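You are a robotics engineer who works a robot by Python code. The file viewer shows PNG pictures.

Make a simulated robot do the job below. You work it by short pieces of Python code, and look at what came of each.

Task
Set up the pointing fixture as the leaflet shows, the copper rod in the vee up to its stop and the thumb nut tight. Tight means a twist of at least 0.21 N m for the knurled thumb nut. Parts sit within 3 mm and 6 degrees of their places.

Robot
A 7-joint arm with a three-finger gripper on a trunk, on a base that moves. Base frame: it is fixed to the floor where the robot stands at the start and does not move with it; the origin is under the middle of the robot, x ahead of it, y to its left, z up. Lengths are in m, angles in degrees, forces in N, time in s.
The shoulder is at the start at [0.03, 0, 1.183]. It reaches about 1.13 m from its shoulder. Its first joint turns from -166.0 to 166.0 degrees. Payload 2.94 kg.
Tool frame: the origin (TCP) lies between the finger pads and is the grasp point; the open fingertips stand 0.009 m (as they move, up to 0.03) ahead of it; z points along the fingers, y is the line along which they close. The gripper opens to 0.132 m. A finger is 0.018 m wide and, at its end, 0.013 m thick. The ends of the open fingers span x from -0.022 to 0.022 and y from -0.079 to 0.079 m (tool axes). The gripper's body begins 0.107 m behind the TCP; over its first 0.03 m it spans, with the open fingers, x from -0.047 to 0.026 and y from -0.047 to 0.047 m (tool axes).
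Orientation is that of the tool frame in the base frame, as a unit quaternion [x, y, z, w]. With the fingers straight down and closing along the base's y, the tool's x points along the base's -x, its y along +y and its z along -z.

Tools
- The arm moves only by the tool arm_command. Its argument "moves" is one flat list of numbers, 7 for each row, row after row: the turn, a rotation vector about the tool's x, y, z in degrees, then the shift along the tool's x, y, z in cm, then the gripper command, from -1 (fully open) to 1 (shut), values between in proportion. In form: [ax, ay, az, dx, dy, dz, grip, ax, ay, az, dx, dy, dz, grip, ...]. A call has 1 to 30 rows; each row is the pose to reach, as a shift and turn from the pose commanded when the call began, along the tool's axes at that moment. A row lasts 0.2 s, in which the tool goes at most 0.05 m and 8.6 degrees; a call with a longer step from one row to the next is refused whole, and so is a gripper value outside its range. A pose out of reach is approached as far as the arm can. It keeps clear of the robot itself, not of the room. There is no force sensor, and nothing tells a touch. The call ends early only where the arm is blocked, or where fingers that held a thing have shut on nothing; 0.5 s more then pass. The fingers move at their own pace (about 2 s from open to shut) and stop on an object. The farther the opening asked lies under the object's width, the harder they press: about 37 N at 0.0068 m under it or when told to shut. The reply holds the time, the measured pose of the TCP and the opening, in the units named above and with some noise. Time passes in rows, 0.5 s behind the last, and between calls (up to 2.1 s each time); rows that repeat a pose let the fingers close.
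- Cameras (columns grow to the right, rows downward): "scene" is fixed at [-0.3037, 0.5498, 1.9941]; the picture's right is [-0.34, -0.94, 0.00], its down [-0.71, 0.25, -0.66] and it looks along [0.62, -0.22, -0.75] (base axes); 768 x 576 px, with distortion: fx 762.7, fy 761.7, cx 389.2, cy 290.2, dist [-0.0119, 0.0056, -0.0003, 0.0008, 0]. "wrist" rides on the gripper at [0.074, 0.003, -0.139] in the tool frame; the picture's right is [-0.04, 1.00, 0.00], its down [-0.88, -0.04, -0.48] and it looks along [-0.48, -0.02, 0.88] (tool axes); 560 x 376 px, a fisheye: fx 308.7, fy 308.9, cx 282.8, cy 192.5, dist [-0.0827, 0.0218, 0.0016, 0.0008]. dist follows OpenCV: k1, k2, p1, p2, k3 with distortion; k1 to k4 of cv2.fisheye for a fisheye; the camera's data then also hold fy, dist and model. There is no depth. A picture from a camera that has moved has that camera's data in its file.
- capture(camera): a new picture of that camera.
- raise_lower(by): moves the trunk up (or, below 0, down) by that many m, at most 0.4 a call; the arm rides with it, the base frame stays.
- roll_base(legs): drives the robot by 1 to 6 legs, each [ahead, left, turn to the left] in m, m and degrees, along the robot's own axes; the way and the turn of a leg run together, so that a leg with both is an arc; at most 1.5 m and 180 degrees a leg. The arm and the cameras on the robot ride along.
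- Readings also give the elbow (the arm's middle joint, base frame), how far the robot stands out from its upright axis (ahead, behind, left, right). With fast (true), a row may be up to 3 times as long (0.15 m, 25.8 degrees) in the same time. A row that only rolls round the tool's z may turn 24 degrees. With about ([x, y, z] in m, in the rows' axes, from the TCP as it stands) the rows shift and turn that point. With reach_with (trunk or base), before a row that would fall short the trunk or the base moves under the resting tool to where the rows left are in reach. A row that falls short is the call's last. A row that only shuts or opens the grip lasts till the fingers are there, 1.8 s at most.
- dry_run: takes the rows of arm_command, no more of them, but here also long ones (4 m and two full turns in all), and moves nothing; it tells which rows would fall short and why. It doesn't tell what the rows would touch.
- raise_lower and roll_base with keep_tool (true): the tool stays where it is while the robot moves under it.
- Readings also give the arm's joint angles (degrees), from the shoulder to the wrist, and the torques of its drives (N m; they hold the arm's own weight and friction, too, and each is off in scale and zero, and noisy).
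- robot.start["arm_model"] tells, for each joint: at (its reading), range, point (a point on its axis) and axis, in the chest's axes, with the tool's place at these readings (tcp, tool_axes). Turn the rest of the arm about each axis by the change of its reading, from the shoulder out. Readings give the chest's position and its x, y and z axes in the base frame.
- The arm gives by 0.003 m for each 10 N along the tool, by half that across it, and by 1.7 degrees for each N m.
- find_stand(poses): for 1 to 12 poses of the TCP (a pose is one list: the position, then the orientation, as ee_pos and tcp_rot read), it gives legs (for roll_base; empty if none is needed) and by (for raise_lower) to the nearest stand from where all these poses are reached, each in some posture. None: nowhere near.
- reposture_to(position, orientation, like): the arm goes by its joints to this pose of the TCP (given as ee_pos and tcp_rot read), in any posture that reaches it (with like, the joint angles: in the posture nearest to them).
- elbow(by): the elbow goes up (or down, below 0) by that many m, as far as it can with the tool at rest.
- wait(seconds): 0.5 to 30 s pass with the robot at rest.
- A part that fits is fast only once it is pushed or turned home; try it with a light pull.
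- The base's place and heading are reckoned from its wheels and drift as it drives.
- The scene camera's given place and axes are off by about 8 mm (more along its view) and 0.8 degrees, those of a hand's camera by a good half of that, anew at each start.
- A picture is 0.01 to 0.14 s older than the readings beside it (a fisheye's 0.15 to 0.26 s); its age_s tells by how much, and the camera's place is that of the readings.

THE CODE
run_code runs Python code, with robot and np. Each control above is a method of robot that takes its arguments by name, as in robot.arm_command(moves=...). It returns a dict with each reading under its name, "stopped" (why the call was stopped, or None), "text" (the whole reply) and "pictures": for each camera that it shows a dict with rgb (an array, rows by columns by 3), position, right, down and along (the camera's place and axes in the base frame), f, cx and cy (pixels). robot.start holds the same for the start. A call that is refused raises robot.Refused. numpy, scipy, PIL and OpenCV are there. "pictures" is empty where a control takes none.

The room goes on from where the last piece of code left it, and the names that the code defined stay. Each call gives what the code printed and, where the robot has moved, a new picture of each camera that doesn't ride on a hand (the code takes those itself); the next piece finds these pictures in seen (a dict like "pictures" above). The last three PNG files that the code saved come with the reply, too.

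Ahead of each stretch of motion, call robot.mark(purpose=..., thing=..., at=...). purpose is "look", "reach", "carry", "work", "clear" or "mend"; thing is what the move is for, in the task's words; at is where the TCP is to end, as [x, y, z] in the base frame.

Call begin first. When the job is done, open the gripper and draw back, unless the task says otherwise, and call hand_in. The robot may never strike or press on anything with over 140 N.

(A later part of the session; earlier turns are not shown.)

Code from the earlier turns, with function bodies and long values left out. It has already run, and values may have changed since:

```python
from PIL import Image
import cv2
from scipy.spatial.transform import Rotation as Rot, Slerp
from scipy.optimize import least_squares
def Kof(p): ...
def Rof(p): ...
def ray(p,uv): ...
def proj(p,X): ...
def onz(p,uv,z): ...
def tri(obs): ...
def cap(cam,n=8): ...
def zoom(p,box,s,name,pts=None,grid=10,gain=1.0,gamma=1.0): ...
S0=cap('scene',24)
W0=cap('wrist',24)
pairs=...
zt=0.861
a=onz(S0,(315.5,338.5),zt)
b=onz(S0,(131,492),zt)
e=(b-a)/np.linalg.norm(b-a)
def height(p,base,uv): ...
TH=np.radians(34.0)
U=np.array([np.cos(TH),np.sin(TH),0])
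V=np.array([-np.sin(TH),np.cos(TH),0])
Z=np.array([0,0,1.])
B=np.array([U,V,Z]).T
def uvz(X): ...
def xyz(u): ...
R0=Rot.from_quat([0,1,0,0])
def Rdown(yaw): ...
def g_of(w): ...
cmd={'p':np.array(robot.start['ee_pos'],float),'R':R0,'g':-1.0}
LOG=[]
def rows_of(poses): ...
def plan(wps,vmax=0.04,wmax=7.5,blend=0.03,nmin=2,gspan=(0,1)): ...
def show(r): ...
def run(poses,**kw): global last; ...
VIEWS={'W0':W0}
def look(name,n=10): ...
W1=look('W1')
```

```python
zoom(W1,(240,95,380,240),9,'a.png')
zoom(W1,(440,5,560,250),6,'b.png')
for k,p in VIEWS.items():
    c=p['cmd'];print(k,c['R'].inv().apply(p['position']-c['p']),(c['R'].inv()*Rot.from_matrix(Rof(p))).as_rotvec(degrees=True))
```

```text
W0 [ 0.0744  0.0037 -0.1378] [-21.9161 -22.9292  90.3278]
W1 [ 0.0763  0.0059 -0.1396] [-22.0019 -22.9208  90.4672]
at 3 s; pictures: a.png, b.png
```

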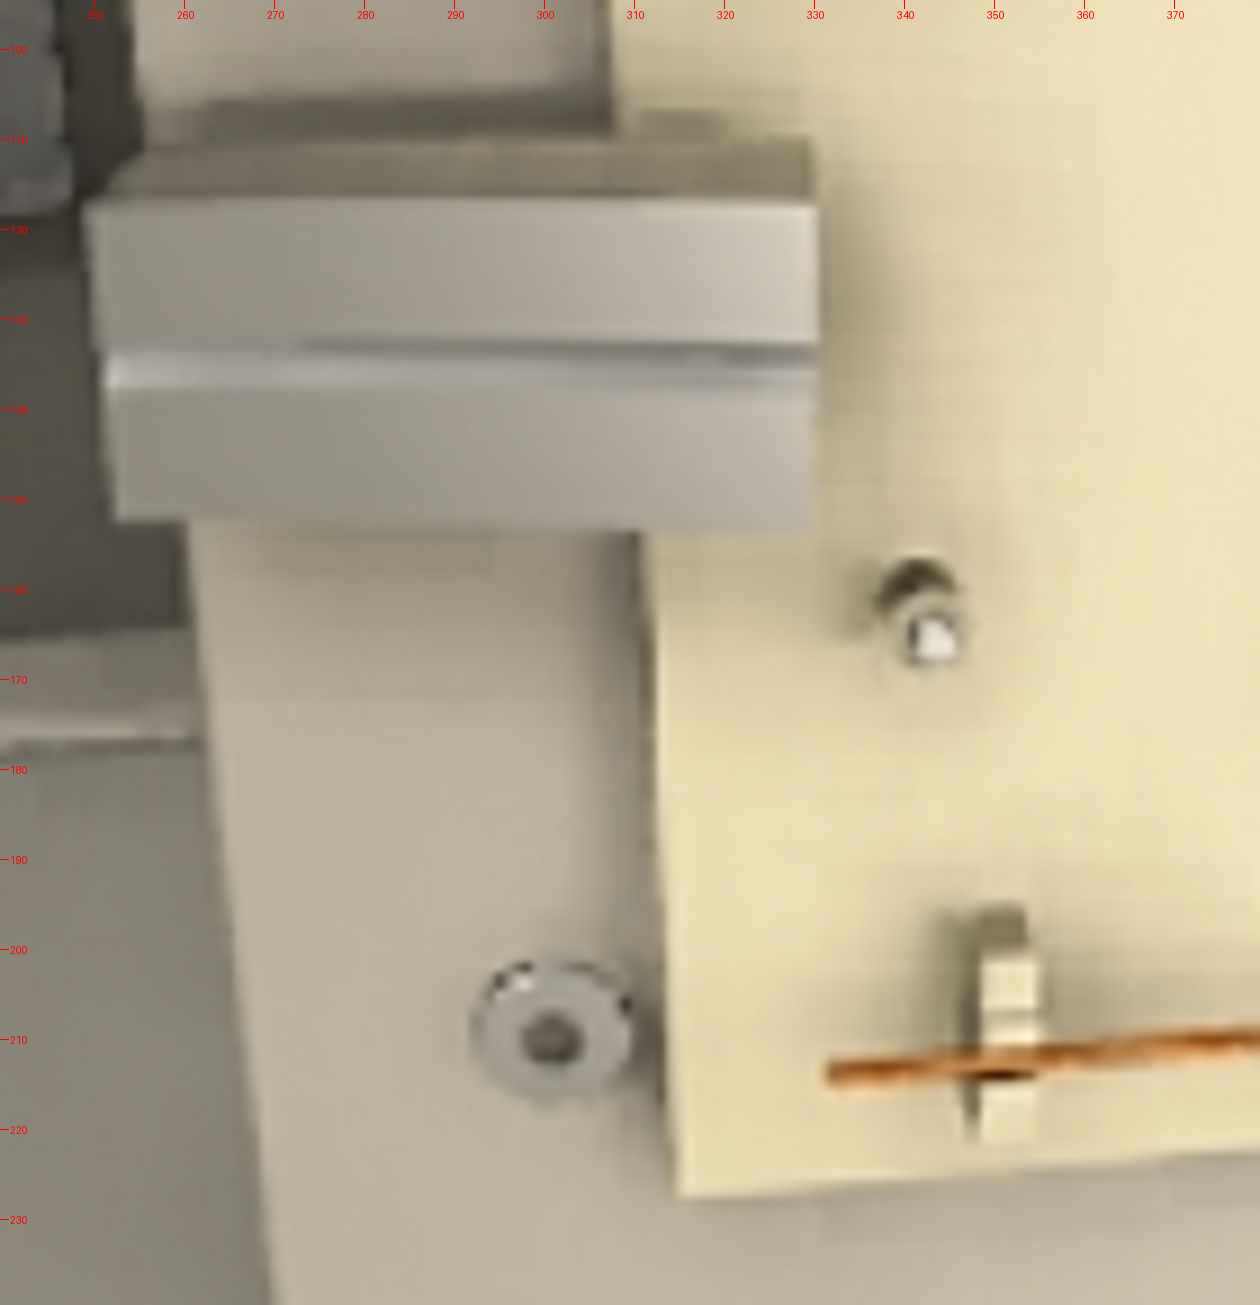

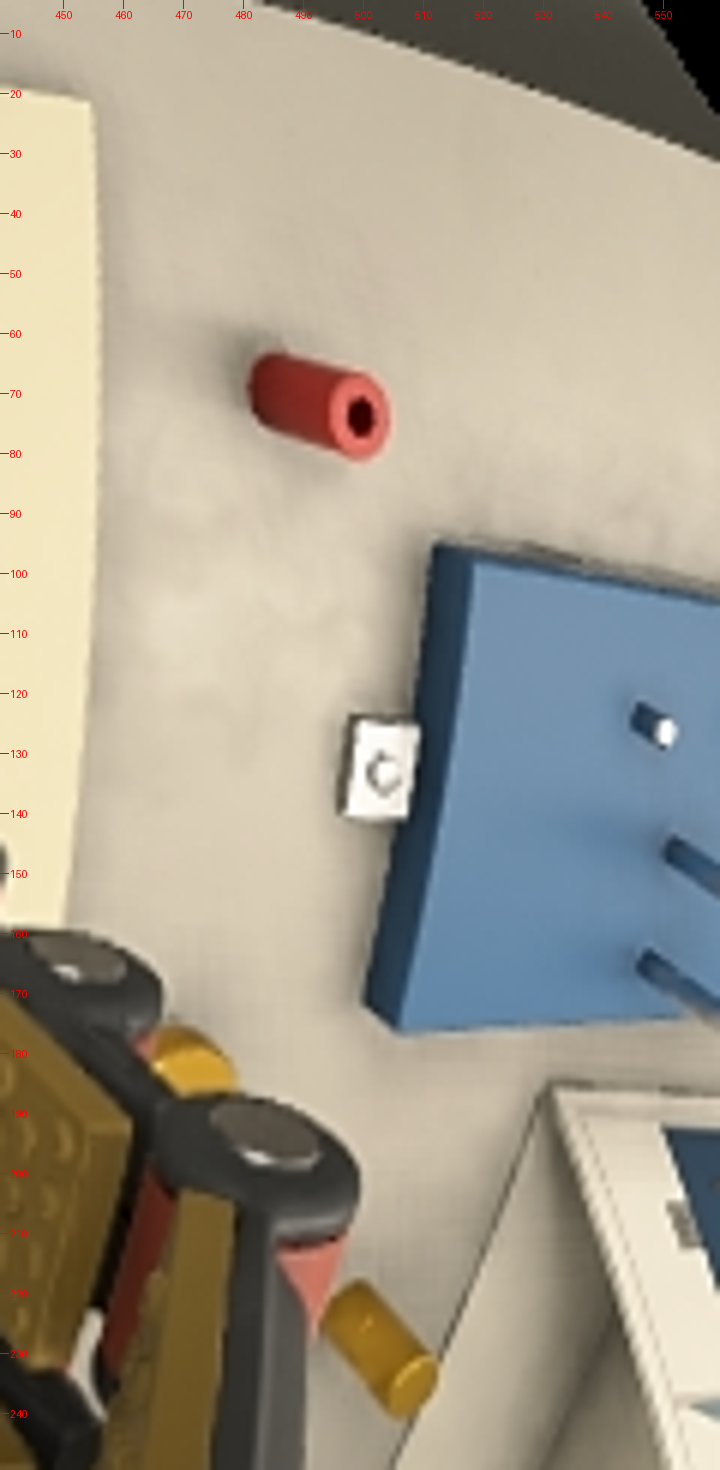

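```python
OBS={}
for k,(a,b) in pairs.items():
    if k not in('veeend',): OBS[k]={'S0':a,'W0':b}
def add(view,**kw):
    for k,uv in kw.items(): OBS.setdefault(k,{})[view]=uv
add('W1',tray_near_r=(300.8,12.7),tray_near_l=(454.8,21.3),tray_far_r=(314.7,227.6),redtop=(499.3,73.9),washer=(301,210),plate_nr=(518.5,98),plate_fr=(506,177),brasstop=(508.5,235.7),rodend=(331.2,213.8),
    v2=(248.8,117.2),v1=(252.5,152.3),v3=(330.5,117.1),v4=(329.6,153.2),dowRtop=(550.4,126.4),screwR=(503.7,133.2),peg=(343.3,165.4))
add('S0',v1=(474.8,218.2),v2=(489.8,226),v3=(469,243.5),v4=(453.3,236),dowRtop=(365.9,354),screwR=(384.5,325.8),peg=(438.8,242.6))
add('W0',v2=(376.3,240.8),v1=(384.3,254.6),dowRtop=(548.3,123),screwR=(518.3,149))
VIEWS['S0']=S0
def corrected(p,mount,dv=np.zeros(6)):
    q=dict(p);R=Rof(p)
    q['position']=p['position']+R@mount[:3]+dv[:3]
    R=Rot.from_rotvec(dv[3:]).as_matrix()@R@Rot.from_rotvec(mount[3:]).as_matrix()
    q['right'],q['down'],q['along']=R.T;return q
def BA(verbose=True,px=0.35):
    global MW,MS,PT,CV
    names=[k for k in OBS if len(OBS[k])>1];vs=sorted({v for k in names for v in OBS[k] if v[0]=='W'})
    X0=np.array([tri([(VIEWS[v],uv) for v,uv in OBS[k].items()])[0] for k in names])
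    sg=np.r_[[.003]*3,[np.radians(.4)]*3,[.008,.008,.012],[np.radians(.8)]*3,np.tile(np.r_[[.0006]*3,[np.radians(.08)]*3],len(vs))]
    n=len(sg)
    def cams(x):
        y=x[:n]*sg;c={'S0':corrected(S0,y[6:12])}
        for i,v in enumerate(vs): c[v]=corrected(VIEWS[v],y[:6],y[12+6*i:18+6*i])
        return c
    idx={v:[i for i,k in enumerate(names) if v in OBS[k]] for v in vs+['S0']}
    ob={v:np.array([OBS[names[i]][v] for i in idx[v]]) for v in idx}
    def f(x):
        c=cams(x);X=x[n:].reshape(-1,3)*.001
        return np.concatenate([x[:n]]+[((proj(c[v],X[idx[v]])-ob[v])/px).ravel() for v in idx])
    s=least_squares(f,np.r_[np.zeros(n),X0.ravel()*1000],loss='soft_l1',f_scale=2)
    y=s.x[:n]*sg;MW=y[:6];MS=y[6:12];CV=cams(s.x);PT=dict(zip(names,s.x[n:].reshape(-1,3)*.001))
    sd=np.sqrt(np.diag(np.linalg.inv(s.jac.T@s.jac)))
    print('rms px',np.sqrt(np.mean(s.fun[n:]**2))*px,'MW',MW[:3]*1000,np.degrees(MW[3:]),'sd',(sd[:3]*3),sd[3:6]*.4,'\nMS',MS[:3]*1000,np.degrees(MS[3:]))
    if verbose:
        for i,v in enumerate(vs): print(v,y[12+6*i:15+6*i]*1000,np.degrees(y[15+6*i:18+6*i]))
        for i,k in enumerate(names): print(k,uvz(PT[k]),np.round(sd[n+3*i:n+3*i+3],1),{v:tuple(np.round(proj(CV[v],PT[k])-uv,1).tolist()) for v,uv in OBS[k].items()})
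BA()
```

```text
rms px 0.1771481973989006 MW [-0.4787 -0.0063  0.087 ] [-0.2059 -0.2731 -0.1456] sd [2.7231 2.527  2.8684] [0.2382 0.2539 0.2746] 
MS [ 4.2726 -5.9893 10.3232] [-0.3188  0.3688  0.124 ]
W0 [-0.1092 -0.0443  0.1598] [ 0.0132  0.0015 -0.0301]
W1 [ 0.0798  0.0796 -0.1629] [-0.0168 -0.0212  0.0302]
tablecorner [ 0.4133 -0.4199  0.8633] [3.  2.8 4.3] {'S0': (0.0, 0.0), 'W0': (0.0, 0.0)}
tray_near_r [ 0.4493 -0.3665  0.8699] [2.7 2.6 3.9] {'S0': (-0.3, 0.0), 'W0': (0.3, -0.1), 'W1': (-0.3, -0.2)}
tray_near_l [ 0.4476 -0.1915  0.8713] [2.2 2.2 3.9] {'S0': (0.2, -0.1), 'W0': (0.3, -0.4), 'W1': (-0.2, 0.3)}
tray_far_r [ 0.7032 -0.3639  0.8705] [3.6 2.9 4.5] {'S0': (0.1, 0.1), 'W0': (-0.4, 0.0), 'W1': (0.2, 0.2)}
redtop [ 0.5015 -0.1385  0.8944] [2.2 2.1 3.9] {'S0': (0.1, 0.1), 'W0': (-0.2, 0.1), 'W1': (0.2, 0.1)}
nuthole [ 0.6593 -0.152   0.8808] [2.8 2.5 4.3] {'S0': (0.1, 0.1), 'W0': (0.0, 0.1)}
washer [ 0.6786 -0.3801  0.8656] [3.5 2.9 4.5] {'S0': (-0.0, 0.3), 'W0': (0.2, 0.4), 'W1': (-0.1, -0.1)}
plate_nr [ 0.53   -0.0865  0.8801] [2.2 2.2 4.1] {'S0': (-0.1, -0.2), 'W0': (0.1, -0.2), 'W1': (-0.1, -0.0)}
plate_fr [ 0.643  -0.087   0.8811] [2.5 2.5 4.2] {'S0': (-0.2, -0.1), 'W0': (0.1, 0.3), 'W1': (-0.0, -0.4)}
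brasstop [ 0.7349 -0.0608  0.9009] [2.9 2.8 4.3] {'S0': (-0.1, -0.3), 'W0': (0.0, -0.5), 'W1': (-0.1, 0.0)}
rodend [ 0.6736 -0.3458  0.8869] [3.3 2.8 4.3] {'S0': (0.1, -0.0), 'W0': (0.1, -0.2), 'W1': (-0.1, 0.1)}
v2 [ 0.5517 -0.4249  0.8942] [3.1 2.8 4.2] {'W1': (0.3, 0.0), 'S0': (0.0, -0.2), 'W0': (-0.5, 0.1)}
v1 [ 0.5885 -0.4257  0.8948] [3.3 2.9 4.2] {'W1': (-0.0, -0.0), 'S0': (-0.0, -0.1), 'W0': (-0.0, -0.1)}
v3 [ 0.5546 -0.3472  0.9044] [2.8 2.6 4. ] {'W1': (-0.0, -0.0), 'S0': (-0.0, -0.0)}
v4 [ 0.5925 -0.3488  0.9019] [3.  2.6 4. ] {'W1': (0.0, 0.0), 'S0': (0.0, 0.0)}
dowRtop [ 0.5617 -0.0156  0.8921] [2.2 2.3 4.2] {'W1': (-0.1, 0.1), 'S0': (0.1, 0.0), 'W0': (0.1, -0.0)}
screwR [ 0.5823 -0.0995  0.8715] [2.4 2.3 4.2] {'W1': (0.2, -0.1), 'S0': (-0.0, 0.2), 'W0': (-0.3, 0.4)}
peg [ 0.6149 -0.3316  0.8835] [3.  2.6 4.1] {'W1': (0.0, 0.0), 'S0': (0.1, 0.0)}
at 3 s; pictures: none, as the robot has not moved
```

```python
def Rtilt(yaw,about_u=0,about_v=0):
    return Rot.from_euler('z',yaw,degrees=True)*Rot.from_euler('xy',[about_u,about_v],degrees=True)*R0
Rv=Rtilt(31.7,6.0)
cv=xyz([0.572,-0.3867,0.899])
print(uvz(Rv.apply([0,1,0])))
run(plan([(cv-Rv.apply([0,0,0.052])-xyz([-.001,.002,.001]),Rv,g_of(0.102))]))
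W2=look('W2')
zoom(W2,(0,0,560,376),3,'a.png',grid=20,pts=proj(corrected(W2,MW),list(PT.values())))
zoom(W2,(190,105,410,300),7,'b.png')
for k,p in VIEWS.items():
    if k[0]=='W': c=p['cmd'];print(k,c['R'].inv().apply(p['position']-c['p']),(c['R'].inv()*Rot.from_matrix(Rof(p))).as_rotvec(degrees=True),c['R'].inv().apply(p['position']-p['r']['ee_pos']))
```

```text
[0.0399 0.9937 0.1045]
t 4.7 stopped None uvz [ 0.5733 -0.3932  0.9518] err mm [0.5 0.9 2.1] rot err [0.1  0.05 0.16] w 0.102
   q [2.6, 33.4, 22.8, 74.4, 6.4, 52.7, -38.5] tau [-0.39, -33.06, -22.83, -9.94, 0.2, 0.19, 0.08] chest z 1.1814
W0 [ 0.0744  0.0037 -0.1378] [-21.9161 -22.9292  90.3278] [ 0.0744  0.0037 -0.1378]
W1 [ 0.0763  0.0059 -0.1396] [-22.0019 -22.9208  90.4672] [ 0.0757  0.0041 -0.1379]
W2 [ 0.0751  0.0047 -0.138 ] [-22.0932 -22.8809  90.1951] [ 0.0756  0.0036 -0.1361]
at 5 s; pictures: scene, a.png, b.png
```

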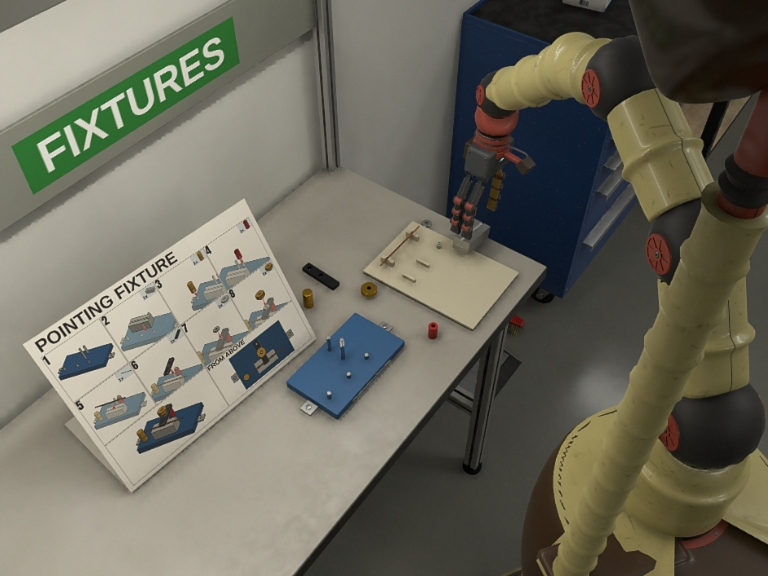

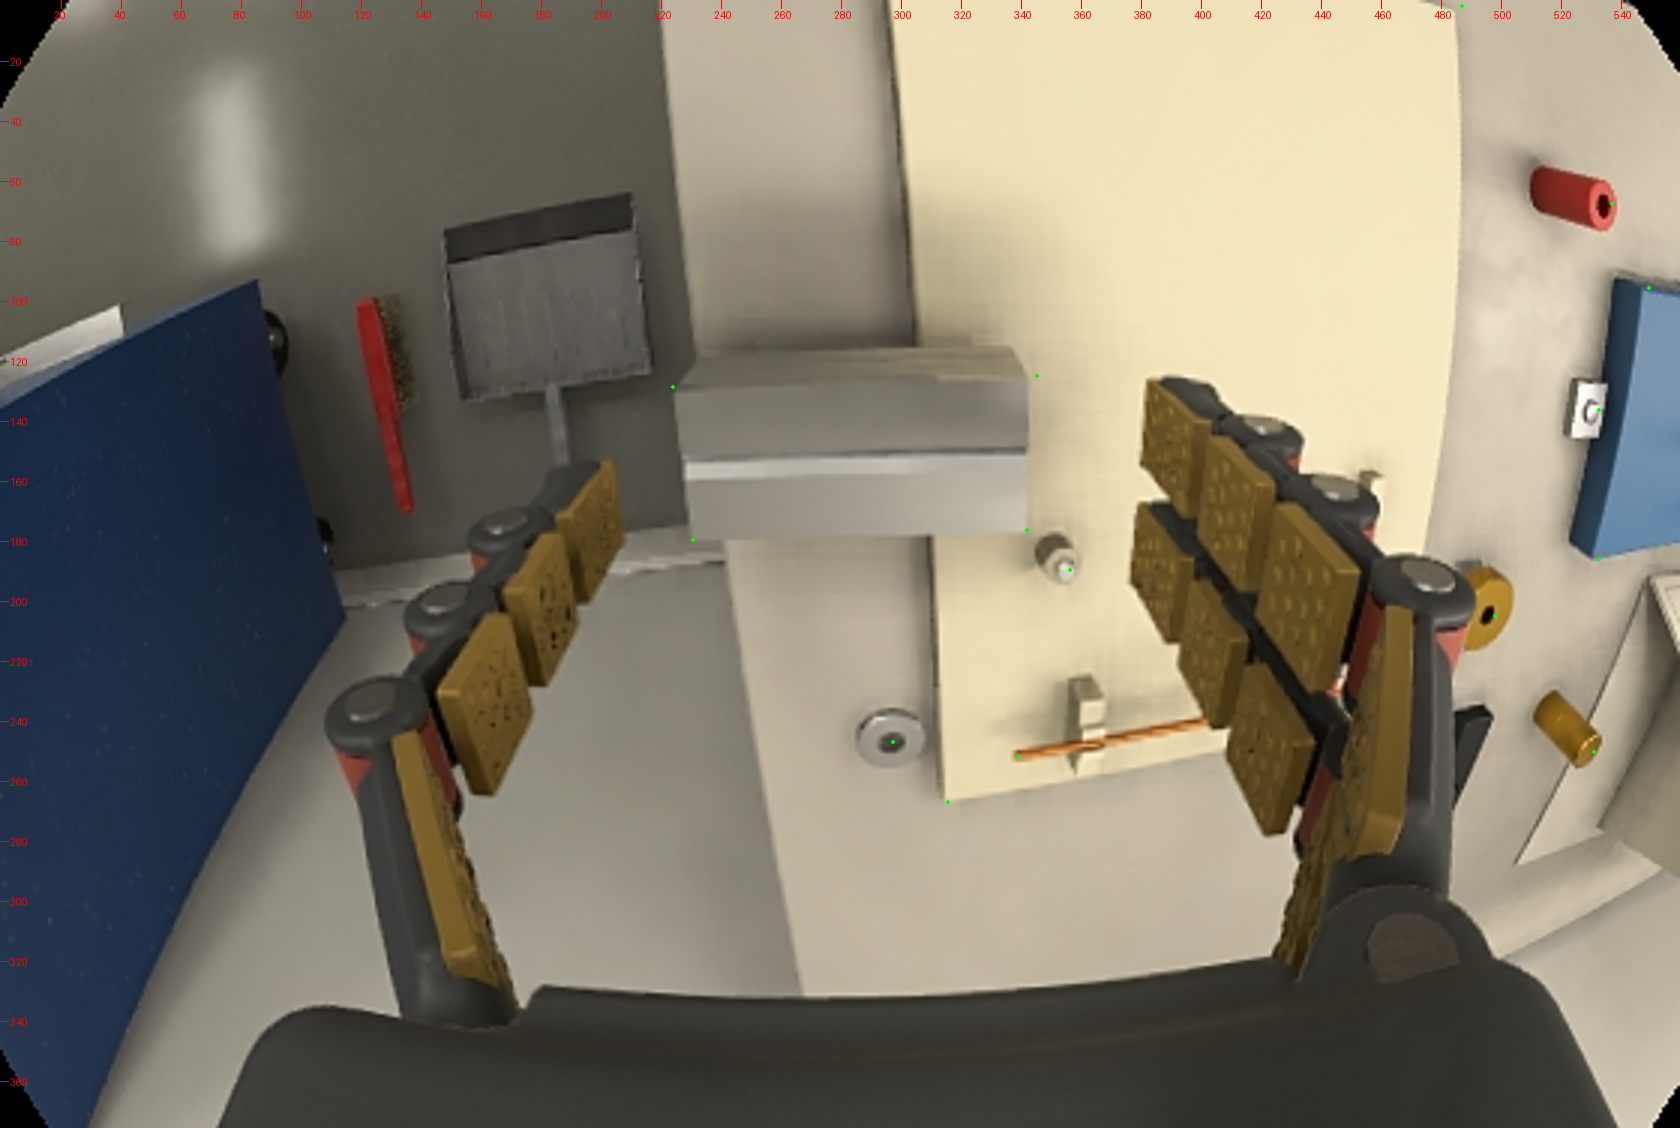

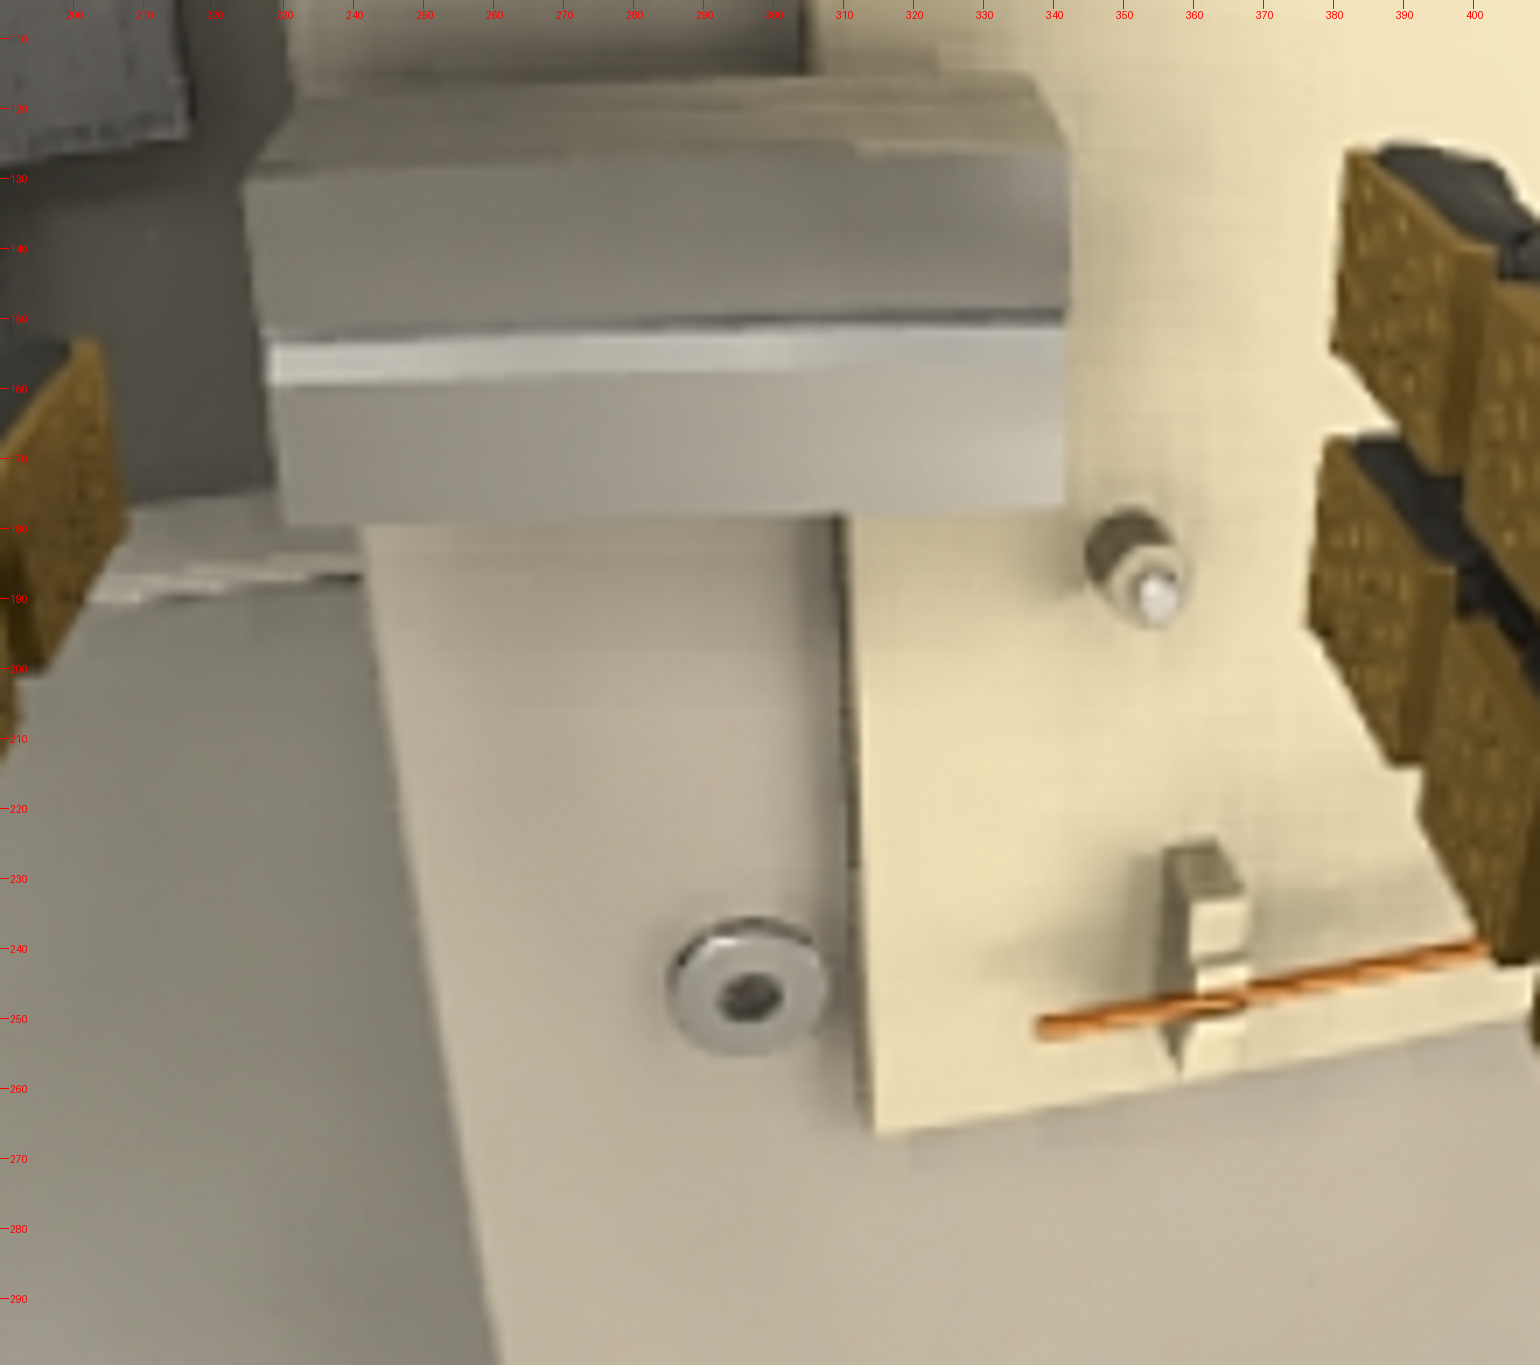

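```python
def mosaic(items,name,cols=3):
    ims=[zoom(p,box,s,'/tmp/z.png',**kw) for p,box,s,kw in items]
    w=max(i.width for i in ims);h=max(i.height for i in ims);rows=(len(ims)+cols-1)//cols
    M=Image.new('RGB',(w*min(cols,len(ims)),h*rows))
    for k,i in enumerate(ims): M.paste(i,(w*(k%cols),h*(k//cols)))
    M.save(name)
mosaic([(W0,(140,150,200,230),8,{}),(W1,(160,140,220,220),8,{}),(W2,(160,140,220,220),8,{})],'a.png')
mosaic([(W0,(390,120,450,230),8,{}),(W1,(370,120,430,230),8,{}),(W2,(360,120,420,230),8,{})],'b.png')
zoom(W2,(480,40,560,270),6,'c.png')
```

```text
at 5 s; pictures: z.png, b.png, c.png
```

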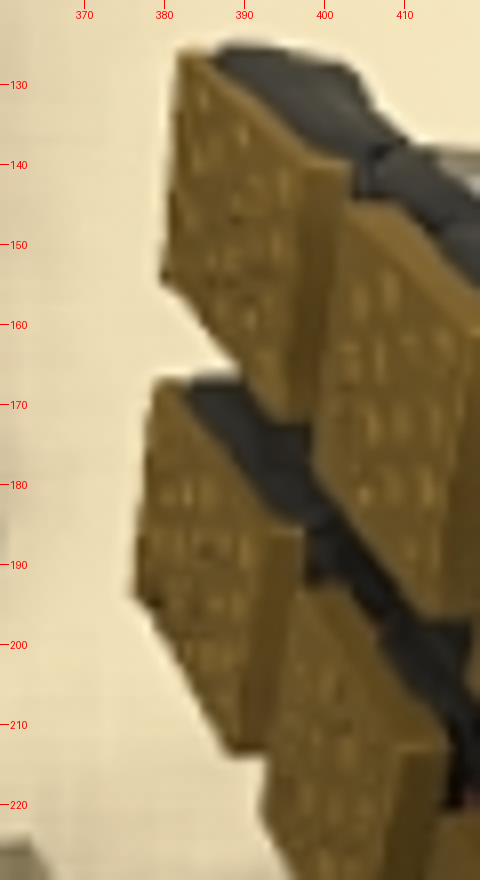

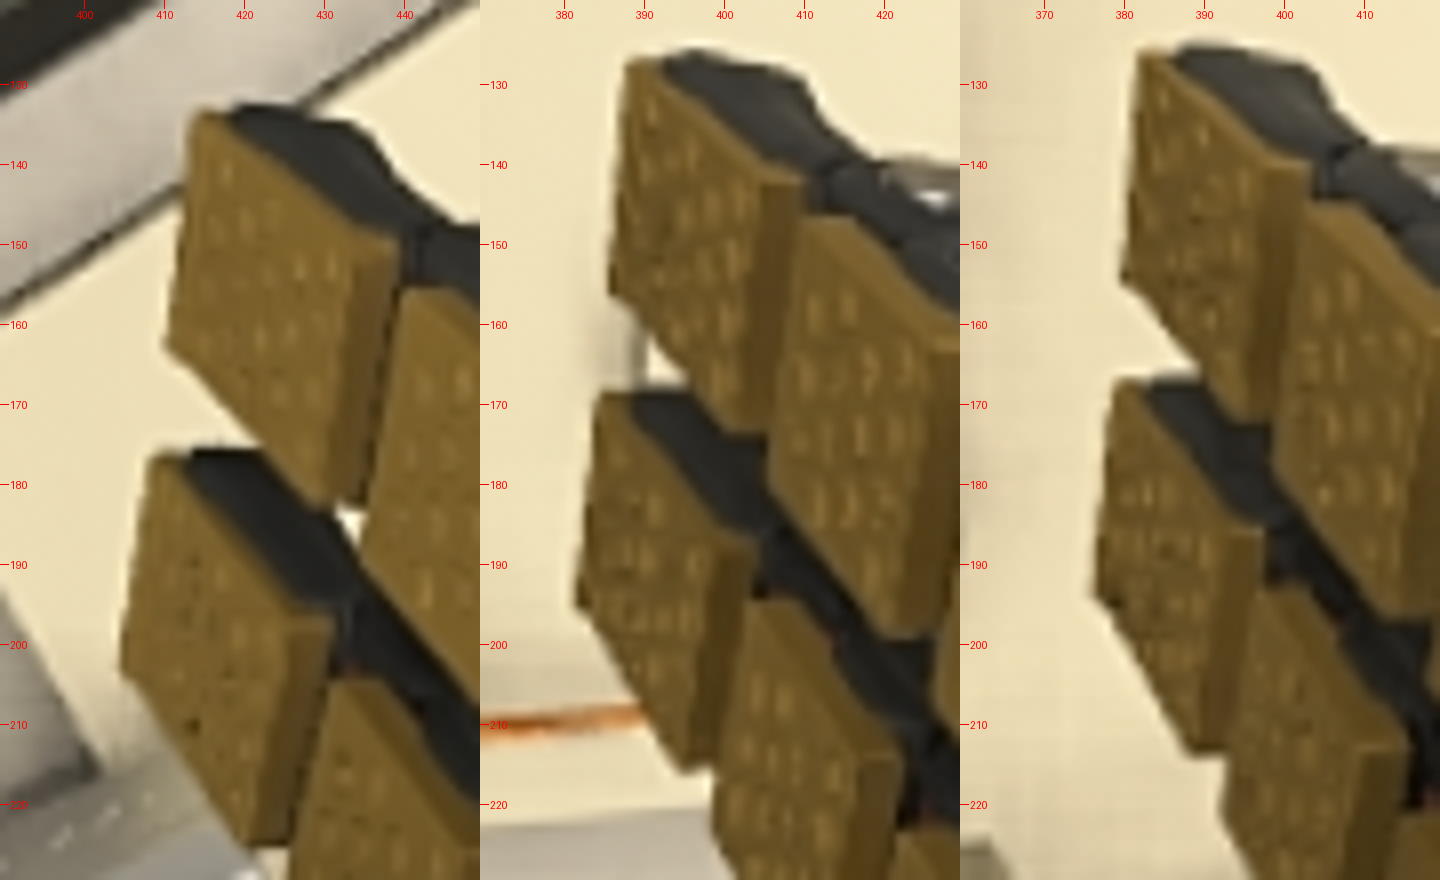

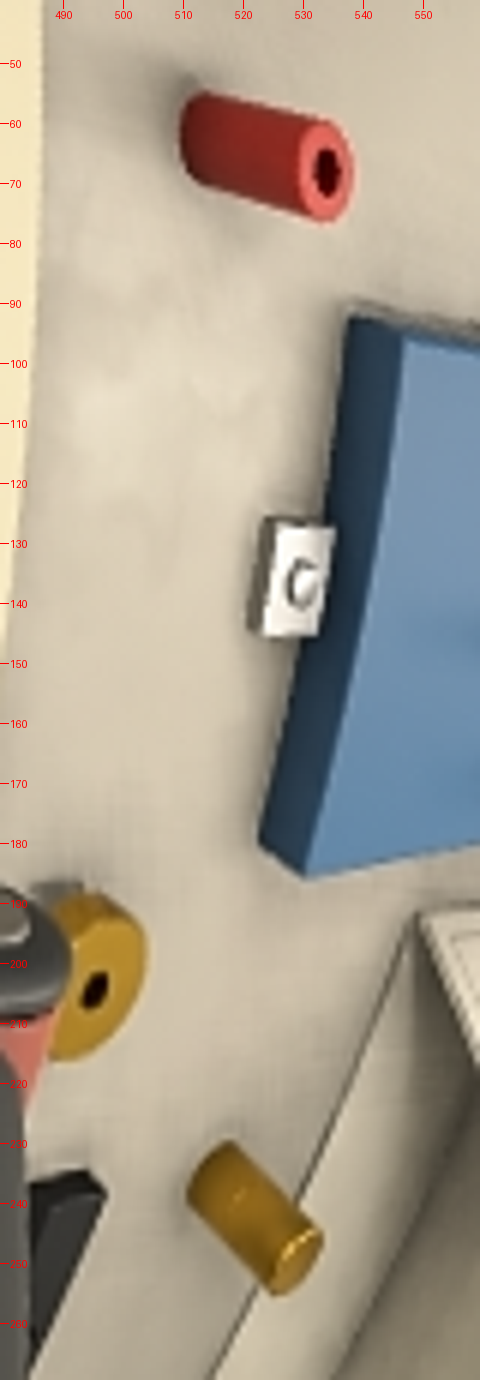

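```python
import io
_zoom=zoom
class _N(io.BytesIO): name='x.bmp'
def mosaic(items,name,cols=3):
    ims=[zoom(p,box,s,_N(),**kw) for p,box,s,kw in items]
    w=max(i.width for i in ims);h=max(i.height for i in ims);rows=(len(ims)+cols-1)//cols
    M=Image.new('RGB',(w*min(cols,len(ims)),h*rows))
    for k,i in enumerate(ims): M.paste(i,(w*(k%cols),h*(k//cols)))
    M.save(name)
mosaic([(W0,(140,150,200,230),8,{}),(W1,(160,140,220,220),8,{}),(W2,(160,140,220,220),8,{})],'a.png')
add('W2',tray_far_r=(314.5,266.7),redtop=(533.8,68),washer=(296.6,246.8),plate_nr=(546.8,95.6),plate_fr=(530.2,186.2),brasstop=(528.8,249.8),rodend=(337.2,251.6),
    v2=(224,130.3),v1=(230.3,179.6),v3=(342.3,126.1),v4=(341.5,176.8),screwR=(530.5,137.2),peg=(354.7,189.6),nuthole=(495.2,204.4))
BA()
```

```text
rms px 0.19346642352306276 MW [-1.8452  0.672   0.4784] [-0.2191 -0.2749 -0.1615] sd [2.8032 2.5112 2.7717] [0.2018 0.2178 0.2623] 
MS [ 2.9133 -3.8138  0.4644] [-0.287   0.3168  0.1127]
W0 [-0.2949 -0.1323  0.0362] [-0.009   0.0161 -0.0161]
W1 [ 0.584   0.4863 -1.0106] [-0.0311 -0.0955  0.0262]
W2 [-0.2543 -0.3082  0.9077] [ 0.041   0.0653 -0.0061]
tablecorner [ 0.4145 -0.422   0.8592] [2.9 2.8 3.9] {'S0': (0.0, 0.0), 'W0': (0.0, 0.0)}
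tray_near_r [ 0.4507 -0.3681  0.8661] [2.6 2.6 3.5] {'S0': (-0.3, -0.0), 'W0': (0.3, -0.1), 'W1': (-0.3, -0.1)}
tray_near_l [ 0.4489 -0.1915  0.8674] [2.1 2.1 3.4] {'S0': (0.2, -0.2), 'W0': (0.3, -0.4), 'W1': (-0.2, 0.3)}
tray_far_r [ 0.7073 -0.3654  0.8666] [3.1 2.8 3.8] {'S0': (0.1, 0.1), 'W0': (-0.4, 0.1), 'W1': (0.2, 0.1), 'W2': (0.0, -0.0)}
redtop [ 0.5033 -0.138   0.8903] [2.  2.1 3.4] {'S0': (0.1, 0.2), 'W0': (-0.3, 0.0), 'W1': (-0.1, 0.0), 'W2': (0.2, 0.1)}
nuthole [ 0.6626 -0.1517  0.8763] [2.4 2.4 3.5] {'S0': (0.1, 0.3), 'W0': (-0.1, 0.1), 'W2': (0.1, 0.2)}
washer [ 0.6822 -0.3816  0.862 ] [3.1 2.8 3.8] {'S0': (-0.0, 0.2), 'W0': (0.4, 0.5), 'W1': (0.1, -0.1), 'W2': (-0.2, -0.1)}
plate_nr [ 0.532  -0.0855  0.876 ] [2.  2.1 3.4] {'S0': (-0.0, -0.1), 'W0': (0.1, -0.3), 'W1': (-0.3, -0.1), 'W2': (0.1, 0.2)}
plate_fr [ 0.6464 -0.0859  0.877 ] [2.3 2.3 3.5] {'S0': (-0.3, -0.1), 'W0': (0.1, 0.4), 'W1': (-0.1, -0.3), 'W2': (0.1, -0.1)}
brasstop [ 0.739  -0.0594  0.897 ] [2.6 2.5 3.6] {'S0': (-0.1, -0.3), 'W0': (0.1, -0.4), 'W1': (-0.2, 0.0), 'W2': (0.1, 0.0)}
rodend [ 0.6773 -0.3471  0.8831] [2.9 2.7 3.6] {'S0': (0.0, -0.1), 'W0': (0.1, -0.2), 'W1': (-0.2, 0.1), 'W2': (0.1, -0.1)}
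v2 [ 0.5543 -0.4268  0.8906] [2.9 2.8 3.7] {'W1': (0.5, 0.2), 'S0': (-0.1, -0.2), 'W0': (-0.4, 0.1), 'W2': (-0.1, -0.2)}
v1 [ 0.5912 -0.4278  0.891 ] [3.  2.8 3.8] {'W1': (-0.0, -0.2), 'S0': (0.1, -0.0), 'W0': (-0.1, -0.2), 'W2': (0.0, 0.2)}
v3 [ 0.5572 -0.3488  0.9001] [2.6 2.5 3.5] {'W1': (-0.4, 0.0), 'S0': (-0.1, 0.1), 'W2': (0.2, -0.0)}
v4 [ 0.5949 -0.3497  0.8992] [2.7 2.6 3.5] {'W1': (0.5, 0.0), 'S0': (0.1, -0.1), 'W2': (-0.3, -0.0)}
dowRtop [ 0.564  -0.0139  0.8882] [2.  2.1 3.5] {'W1': (-0.1, 0.1), 'S0': (0.1, 0.0), 'W0': (0.1, -0.1)}
screwR [ 0.5852 -0.0986  0.8676] [2.2 2.1 3.5] {'W1': (0.2, 0.1), 'S0': (-0.1, 0.1), 'W0': (-0.2, 0.5), 'W2': (-0.0, -0.3)}
peg [ 0.6178 -0.3327  0.8798] [2.7 2.6 3.6] {'W1': (0.1, -0.0), 'S0': (0.1, 0.1), 'W2': (-0.1, 0.1)}
at 5 s; pictures: a.png
```

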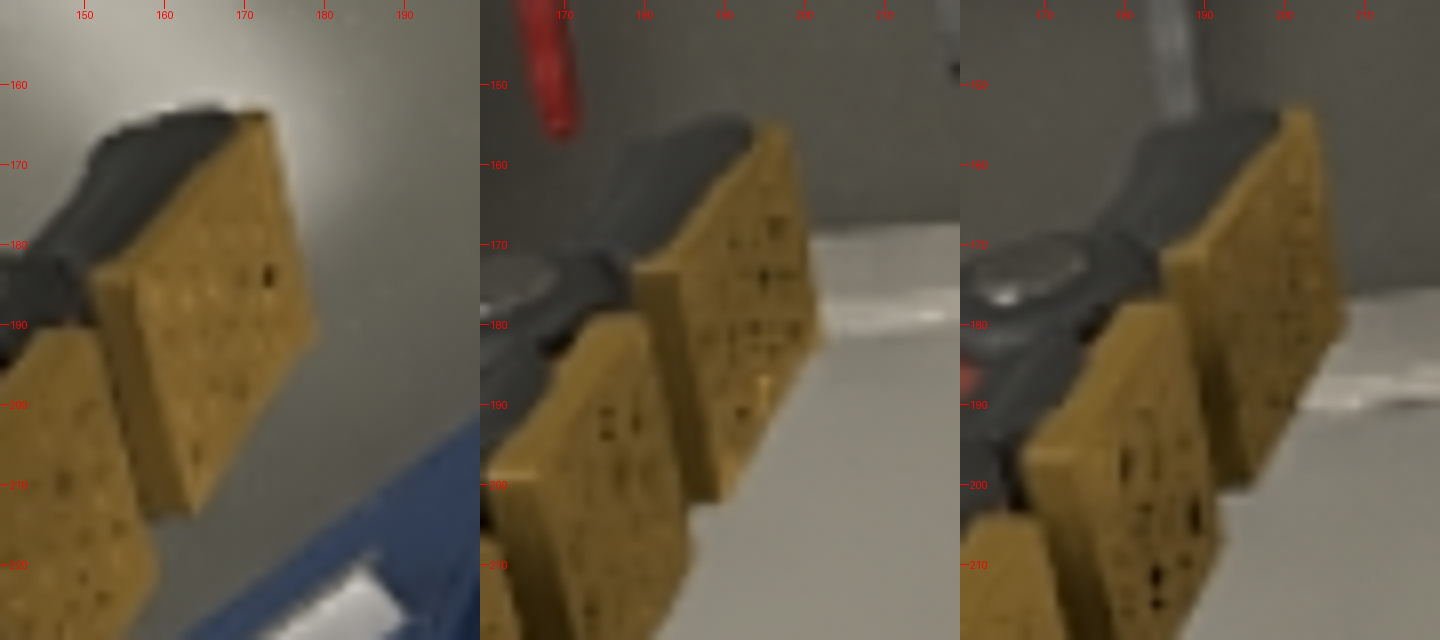

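```python
FT=[(0.132,[(173.2,163.2),(179.3,191.5),(413.5,133.0),(409.8,163.0),(408.2,176.0),(404.4,203.5)]),
(0.108,[(198,154.6),(202.8,182.3),(387.7,126.7),(385.3,156.2),(384,168.2),(381.3,195)]),
(0.102,[(203.5,152.7),(208,180.4),(381.8,125.6),(379.5,154.8),(378.6,166.8),(376,194)])]
Rn=Rot.concatenate([Rot.from_quat(p['r']['tcp_rot']).inv()*Rot.from_matrix(Rof(p)) for k,p in VIEWS.items() if k[0]=='W'])
print(Rn.as_rotvec(degrees=True))
NOM=dict(W0);NOM['position']=np.array([0.074,0.003,-0.139]);NOM['right'],NOM['down'],NOM['along']=Rn.mean().as_matrix().T
def tips(w,z,h=0.009,c=0.013): return np.array([[h,-w/2,z],[-h,-w/2,z],[c+h,w/2,z],[c-h,w/2,z],[-c+h,w/2,z],[-c-h,w/2,z]])
def f(x):
    c=corrected(NOM,np.r_[x[:3]*.001,np.radians(x[3:6])])
    r=[x[:3]/3,(x[3:6]-np.degrees(MW[3:]))/.25,[(x[6]-9)/.7,(x[9]-9)/.4,(x[10]-13)/.4,x[11]/.5]]
    for i,(w,uv) in enumerate(FT): r.append(((proj(c,tips(w+x[11]*.001,x[6+i]*.001,x[9]*.001,x[10]*.001))-uv)/.3).ravel())
    return np.concatenate(r)
s=least_squares(f,np.r_[np.zeros(6),9,18,20,9,13,0]);print(s.x,np.sqrt(np.diag(np.linalg.inv(s.jac.T@s.jac))),s.fun)
p=cap('wrist',4);print(p['position'],W2['position'],np.abs(p['rgb']-W2['rgb']).mean(), cv2.phaseCorrelate(p['rgb'][100:280,220:370,1],W2['rgb'][100:280,220:370,1]))
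print(last['pictures'].keys())
```

```text
[[-22.008  -23.0174  90.3121]
 [-22.0568 -22.735   90.4535]
 [-22.0492 -23.0442  90.3134]]
[-3.9423  4.3154  1.3045 -0.2597 -0.546  -0.2104  9.0496 19.7956 21.7707  9.0198 12.9666  0.2086] [0.7015 0.6967 0.8363 0.2111 0.2092 0.0466 0.6825 0.7225 0.7288 0.0567 0.0749 0.4377] [-1.3141  1.4385  0.4348 -0.1624 -1.0846 -0.1956  0.0709  0.0496 -0.0835  0.4171  0.1164 -0.2961 -0.5414  0.4012  0.0407 -0.149   0.8775  1.0888  0.4708
 -0.1494 -1.1099 -1.331   0.0129 -0.6717 -0.5198  0.0384 -0.215  -0.3971  0.0972 -0.3314  0.4823  0.767  -0.5195  0.1898  0.7068  0.3268  0.3086  0.7172
 -0.2779 -0.4095  0.4823  0.1866 -0.0959  1.119  -0.5476 -1.0825]
[ 0.6365 -0.0542  1.0875] [ 0.6365 -0.0542  1.0875] 3.8644121232269506 ((-0.010798038635442708, 0.005456192163720175), 1.000952082635548)
dict_keys([])
at 5 s; pictures: none, as the robot has not moved
```

```python
def tipz(w,L=0.058,y0=0.0213,zm=0.030): return zm-L+np.sqrt(L*L-(w/2-y0)**2)
def BA(verbose=True,px=0.35,only=None):
    global MW,MS,PT,CV,TC,FP
    names=[k for k in OBS if len(OBS[k])>1];vs=sorted({v for k in names for v in OBS[k] if v[0]=='W'},key=lambda s:int(s[1:]))
    X0=np.array([tri([(corrected(VIEWS[v],MW if v[0]=='W' else MS),uv) for v,uv in OBS[k].items()])[0] for k in names])
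    sg=np.r_[[.003]*3,[np.radians(.4)]*3,[.008,.008,.012],[np.radians(.8)]*3,np.tile(np.r_[[.0008]*3,[np.radians(.1)]*3],len(vs)),.005,.003,.0005,.0004]
    n=len(sg)
    def cams(x):
        y=x[:n]*sg;c={'S0':corrected(S0,y[6:12])}
        for i,v in enumerate(vs): c[v]=corrected(VIEWS[v],y[:6],y[12+6*i:18+6*i])
        return c
    idx={v:[i for i,k in enumerate(names) if v in OBS[k]] for v in vs+['S0']}
    ob={v:np.array([OBS[names[i]][v] for i in idx[v]]) for v in idx}
    def f(x):
        c=cams(x);X=x[n:].reshape(-1,3)*.001;y=x[:n]*sg;tc=corrected(NOM,y[:6]);fp=y[-4:-1]+[.058,.0213,.03]
        return np.concatenate([x[:n]]+[((proj(c[v],X[idx[v]])-ob[v])/px).ravel() for v in idx]+[((proj(tc,tips(w+y[-1],tipz(w,*fp)))-uv)/.3).ravel() for w,uv in FT]+[[(tipz(.132,*fp)-.009)/.0005]])
    x0=np.r_[np.zeros(n),X0.ravel()*1000];x0[:12]=np.r_[MW,MS]/sg[:12]
    s=least_squares(f,x0,loss='soft_l1',f_scale=2,max_nfev=30)
    y=s.x[:n]*sg;MW=y[:6];MS=y[6:12];CV=cams(s.x);PT=dict(zip(names,s.x[n:].reshape(-1,3)*.001));TC=corrected(NOM,MW);FP=y[-4:-1]+[.058,.0213,.03]
    sd=np.sqrt(np.diag(np.linalg.inv(s.jac.T@s.jac)))
    print('rms px',np.sqrt(np.mean(s.fun[n:]**2))*px,'MW',MW[:3]*1000,np.degrees(MW[3:]),'sd',(sd[:3]*3),sd[3:6]*.4,'\nMS',MS[:3]*1000,np.degrees(MS[3:]),'FP',FP,y[-1])
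    if verbose:
        for i,v in enumerate(vs): print(v,np.round(y[12+6*i:15+6*i]*1000,1),np.round(np.degrees(y[15+6*i:18+6*i]),2))
        for i,k in enumerate(names):
            if only is None or k in only: print(k,uvz(PT[k]),np.round(sd[n+3*i:n+3*i+3],1),{v:tuple(np.round(proj(CV[v],PT[k])-uv,1).tolist()) for v,uv in OBS[k].items()})
BA()
def toolpose(c):
    R=Rof(c)@Rof(TC).T;return c['position']-R@TC['position'],Rot.from_matrix(R)
def toolerr(v):
    p,R=toolpose(CV[v]);c=VIEWS[v]['cmd'];print(v,'true-cmd mm',np.round(uvz(p-c['p'])*1000,2),'deg',np.round(uvz((R*c['R'].inv()).as_rotvec(degrees=True)),2))
for v in ['W0','W1','W2']: toolerr(v)
p2,R2=toolpose(CV['W2'])
for k in ['v1','v2','v3','v4']: print(k,R2.inv().apply(PT[k]-p2))
```

```text
code13:2: RuntimeWarning: invalid value encountered in sqrt
  def tipz(w,L=0.058,y0=0.0213,zm=0.030): return zm-L+np.sqrt(L*L-(w/2-y0)**2)
rms px 0.19800891760745465 MW [-4.7783  4.4479  1.349 ] [-0.2142 -0.2956 -0.1908] sd [0.6313 0.5789 0.5628] [0.1804 0.1889 0.0484] 
MS [ 2.6076 -4.5984 -3.7279] [-0.2178  0.2584  0.1237] FP [0.0588 0.021  0.03  ] 0.00020499648790152844
W0 [-0.4  0.4  0.2] [0.05 0.   0.01]
W1 [ 0.6  0.2 -1.2] [-0.05 -0.1   0.04]
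W2 [-0.2 -0.6  0.8] [ 0.02  0.07 -0.01]
tablecorner [ 0.4176 -0.4262  0.8575] [1.2 0.9 2.4] {'S0': (0.0, 0.0), 'W0': (0.0, 0.0)}
tray_near_r [ 0.4538 -0.3717  0.8648] [0.9 0.8 1.7] {'S0': (-0.3, -0.0), 'W0': (0.4, -0.2), 'W1': (-0.3, -0.1)}
tray_near_l [ 0.452  -0.194   0.8661] [1.  1.1 1.7] {'S0': (0.2, -0.2), 'W0': (0.3, -0.4), 'W1': (-0.2, 0.3)}
tray_far_r [ 0.7119 -0.3689  0.8656] [1.5 1.2 2.1] {'S0': (0.1, 0.1), 'W0': (-0.3, 0.1), 'W1': (0.2, 0.2), 'W2': (0.0, -0.1)}
redtop [ 0.5066 -0.1402  0.8893] [1.  1.2 1.6] {'S0': (0.1, 0.2), 'W0': (-0.3, 0.1), 'W1': (0.0, -0.0), 'W2': (0.2, 0.1)}
nuthole [ 0.6667 -0.154   0.8754] [1.1 1.6 1.8] {'S0': (0.1, 0.3), 'W0': (-0.1, 0.1), 'W2': (0.1, 0.2)}
washer [ 0.6867 -0.3852  0.861 ] [1.4 1.1 2.1] {'S0': (-0.0, 0.2), 'W0': (0.4, 0.6), 'W1': (0.0, -0.1), 'W2': (-0.2, -0.1)}
plate_nr [ 0.5354 -0.0875  0.8749] [1.1 1.4 1.8] {'S0': (-0.0, -0.1), 'W0': (0.1, -0.3), 'W1': (-0.2, -0.1), 'W2': (0.1, 0.2)}
plate_fr [ 0.6504 -0.0879  0.876 ] [1.1 1.7 1.9] {'S0': (-0.3, -0.1), 'W0': (0.0, 0.4), 'W1': (-0.1, -0.3), 'W2': (0.1, -0.1)}
brasstop [ 0.7435 -0.0612  0.8961] [1.2 2.  2. ] {'S0': (-0.1, -0.3), 'W0': (0.0, -0.4), 'W1': (-0.2, 0.0), 'W2': (0.1, 0.0)}
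rodend [ 0.6817 -0.3505  0.8822] [1.2 1.2 1.9] {'S0': (0.0, -0.1), 'W0': (0.2, -0.2), 'W1': (-0.2, 0.1), 'W2': (0.1, -0.1)}
v2 [ 0.5581 -0.4308  0.8894] [1.  0.8 2. ] {'W1': (0.5, 0.1), 'S0': (-0.1, -0.2), 'W0': (-0.4, 0.1), 'W2': (-0.1, -0.1)}
v1 [ 0.5952 -0.4317  0.8899] [1.2 0.8 2.1] {'W1': (-0.1, -0.2), 'S0': (0.0, -0.0), 'W0': (-0.0, -0.2), 'W2': (0.1, 0.2)}
v3 [ 0.5609 -0.3522  0.8992] [0.8 0.9 1.7] {'W1': (-0.4, 0.0), 'S0': (-0.1, 0.1), 'W2': (0.2, -0.0)}
v4 [ 0.5989 -0.3531  0.8983] [0.9 1.  1.7] {'W1': (0.5, 0.0), 'S0': (0.1, -0.1), 'W2': (-0.3, -0.0)}
dowRtop [ 0.5676 -0.0155  0.8872] [1.1 1.7 1.9] {'W1': (-0.0, 0.1), 'S0': (0.1, 0.0), 'W0': (0.0, -0.0)}
screwR [ 0.5889 -0.1006  0.8665] [1.  1.5 1.8] {'W1': (0.3, 0.1), 'S0': (-0.1, 0.1), 'W0': (-0.2, 0.5), 'W2': (-0.1, -0.3)}
peg [ 0.6219 -0.336   0.8788] [1.  1.1 1.8] {'W1': (0.1, -0.0), 'S0': (0.1, 0.0), 'W2': (-0.1, 0.1)}
W0 true-cmd mm [-0.25  1.46 -1.08] deg [0.02 0.08 0.03]
W1 true-cmd mm [-1.56  2.57 -0.54] deg [-0.08 -0.02 -0.06]
W2 true-cmd mm [-1.57  1.8  -0.02] deg [0.08 0.02 0.17]
v1 [-0.0255 -0.0446  0.0554]
v2 [ 0.0117 -0.0451  0.0558]
v3 [0.0118 0.0341 0.0545]
v4 [-0.0262  0.0346  0.0554]
at 5 s; pictures: none, as the robot has not moved
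```

```python
pg=cmd['p']+R2.apply([-0.007,-0.0052,0.0485]);Rg=Rtilt(31.8,6.4)
robot.mark(purpose='reach',thing='vee block',at=pg.tolist())
ps=plan([(cmd['p']+R2.apply([-0.007,-0.0052,0.025]),Rg,cmd['g']),(pg,Rg,cmd['g'])],vmax=0.02)
run(ps+[(pg,Rg,g_of(0.068))])
W3=look('W3')
zoom(W3,(0,0,560,376),3,'a.png',grid=20,pts=proj(corrected(W3,MW),list(PT.values())))
```

```text
t 7.2 stopped None uvz [ 0.5789 -0.3943  0.9025] err mm [-0.9  0.1  1.6] rot err [ 0.02 -0.05  0.06] w 0.0802
   q [2.5, 37.6, 23.9, 72.3, 7.1, 49.7, -39.1] tau [-0.95, -33.67, -22.62, -9.76, 0.23, 0.4, 0.25] chest z 1.1814
at 7 s; pictures: scene, a.png
```

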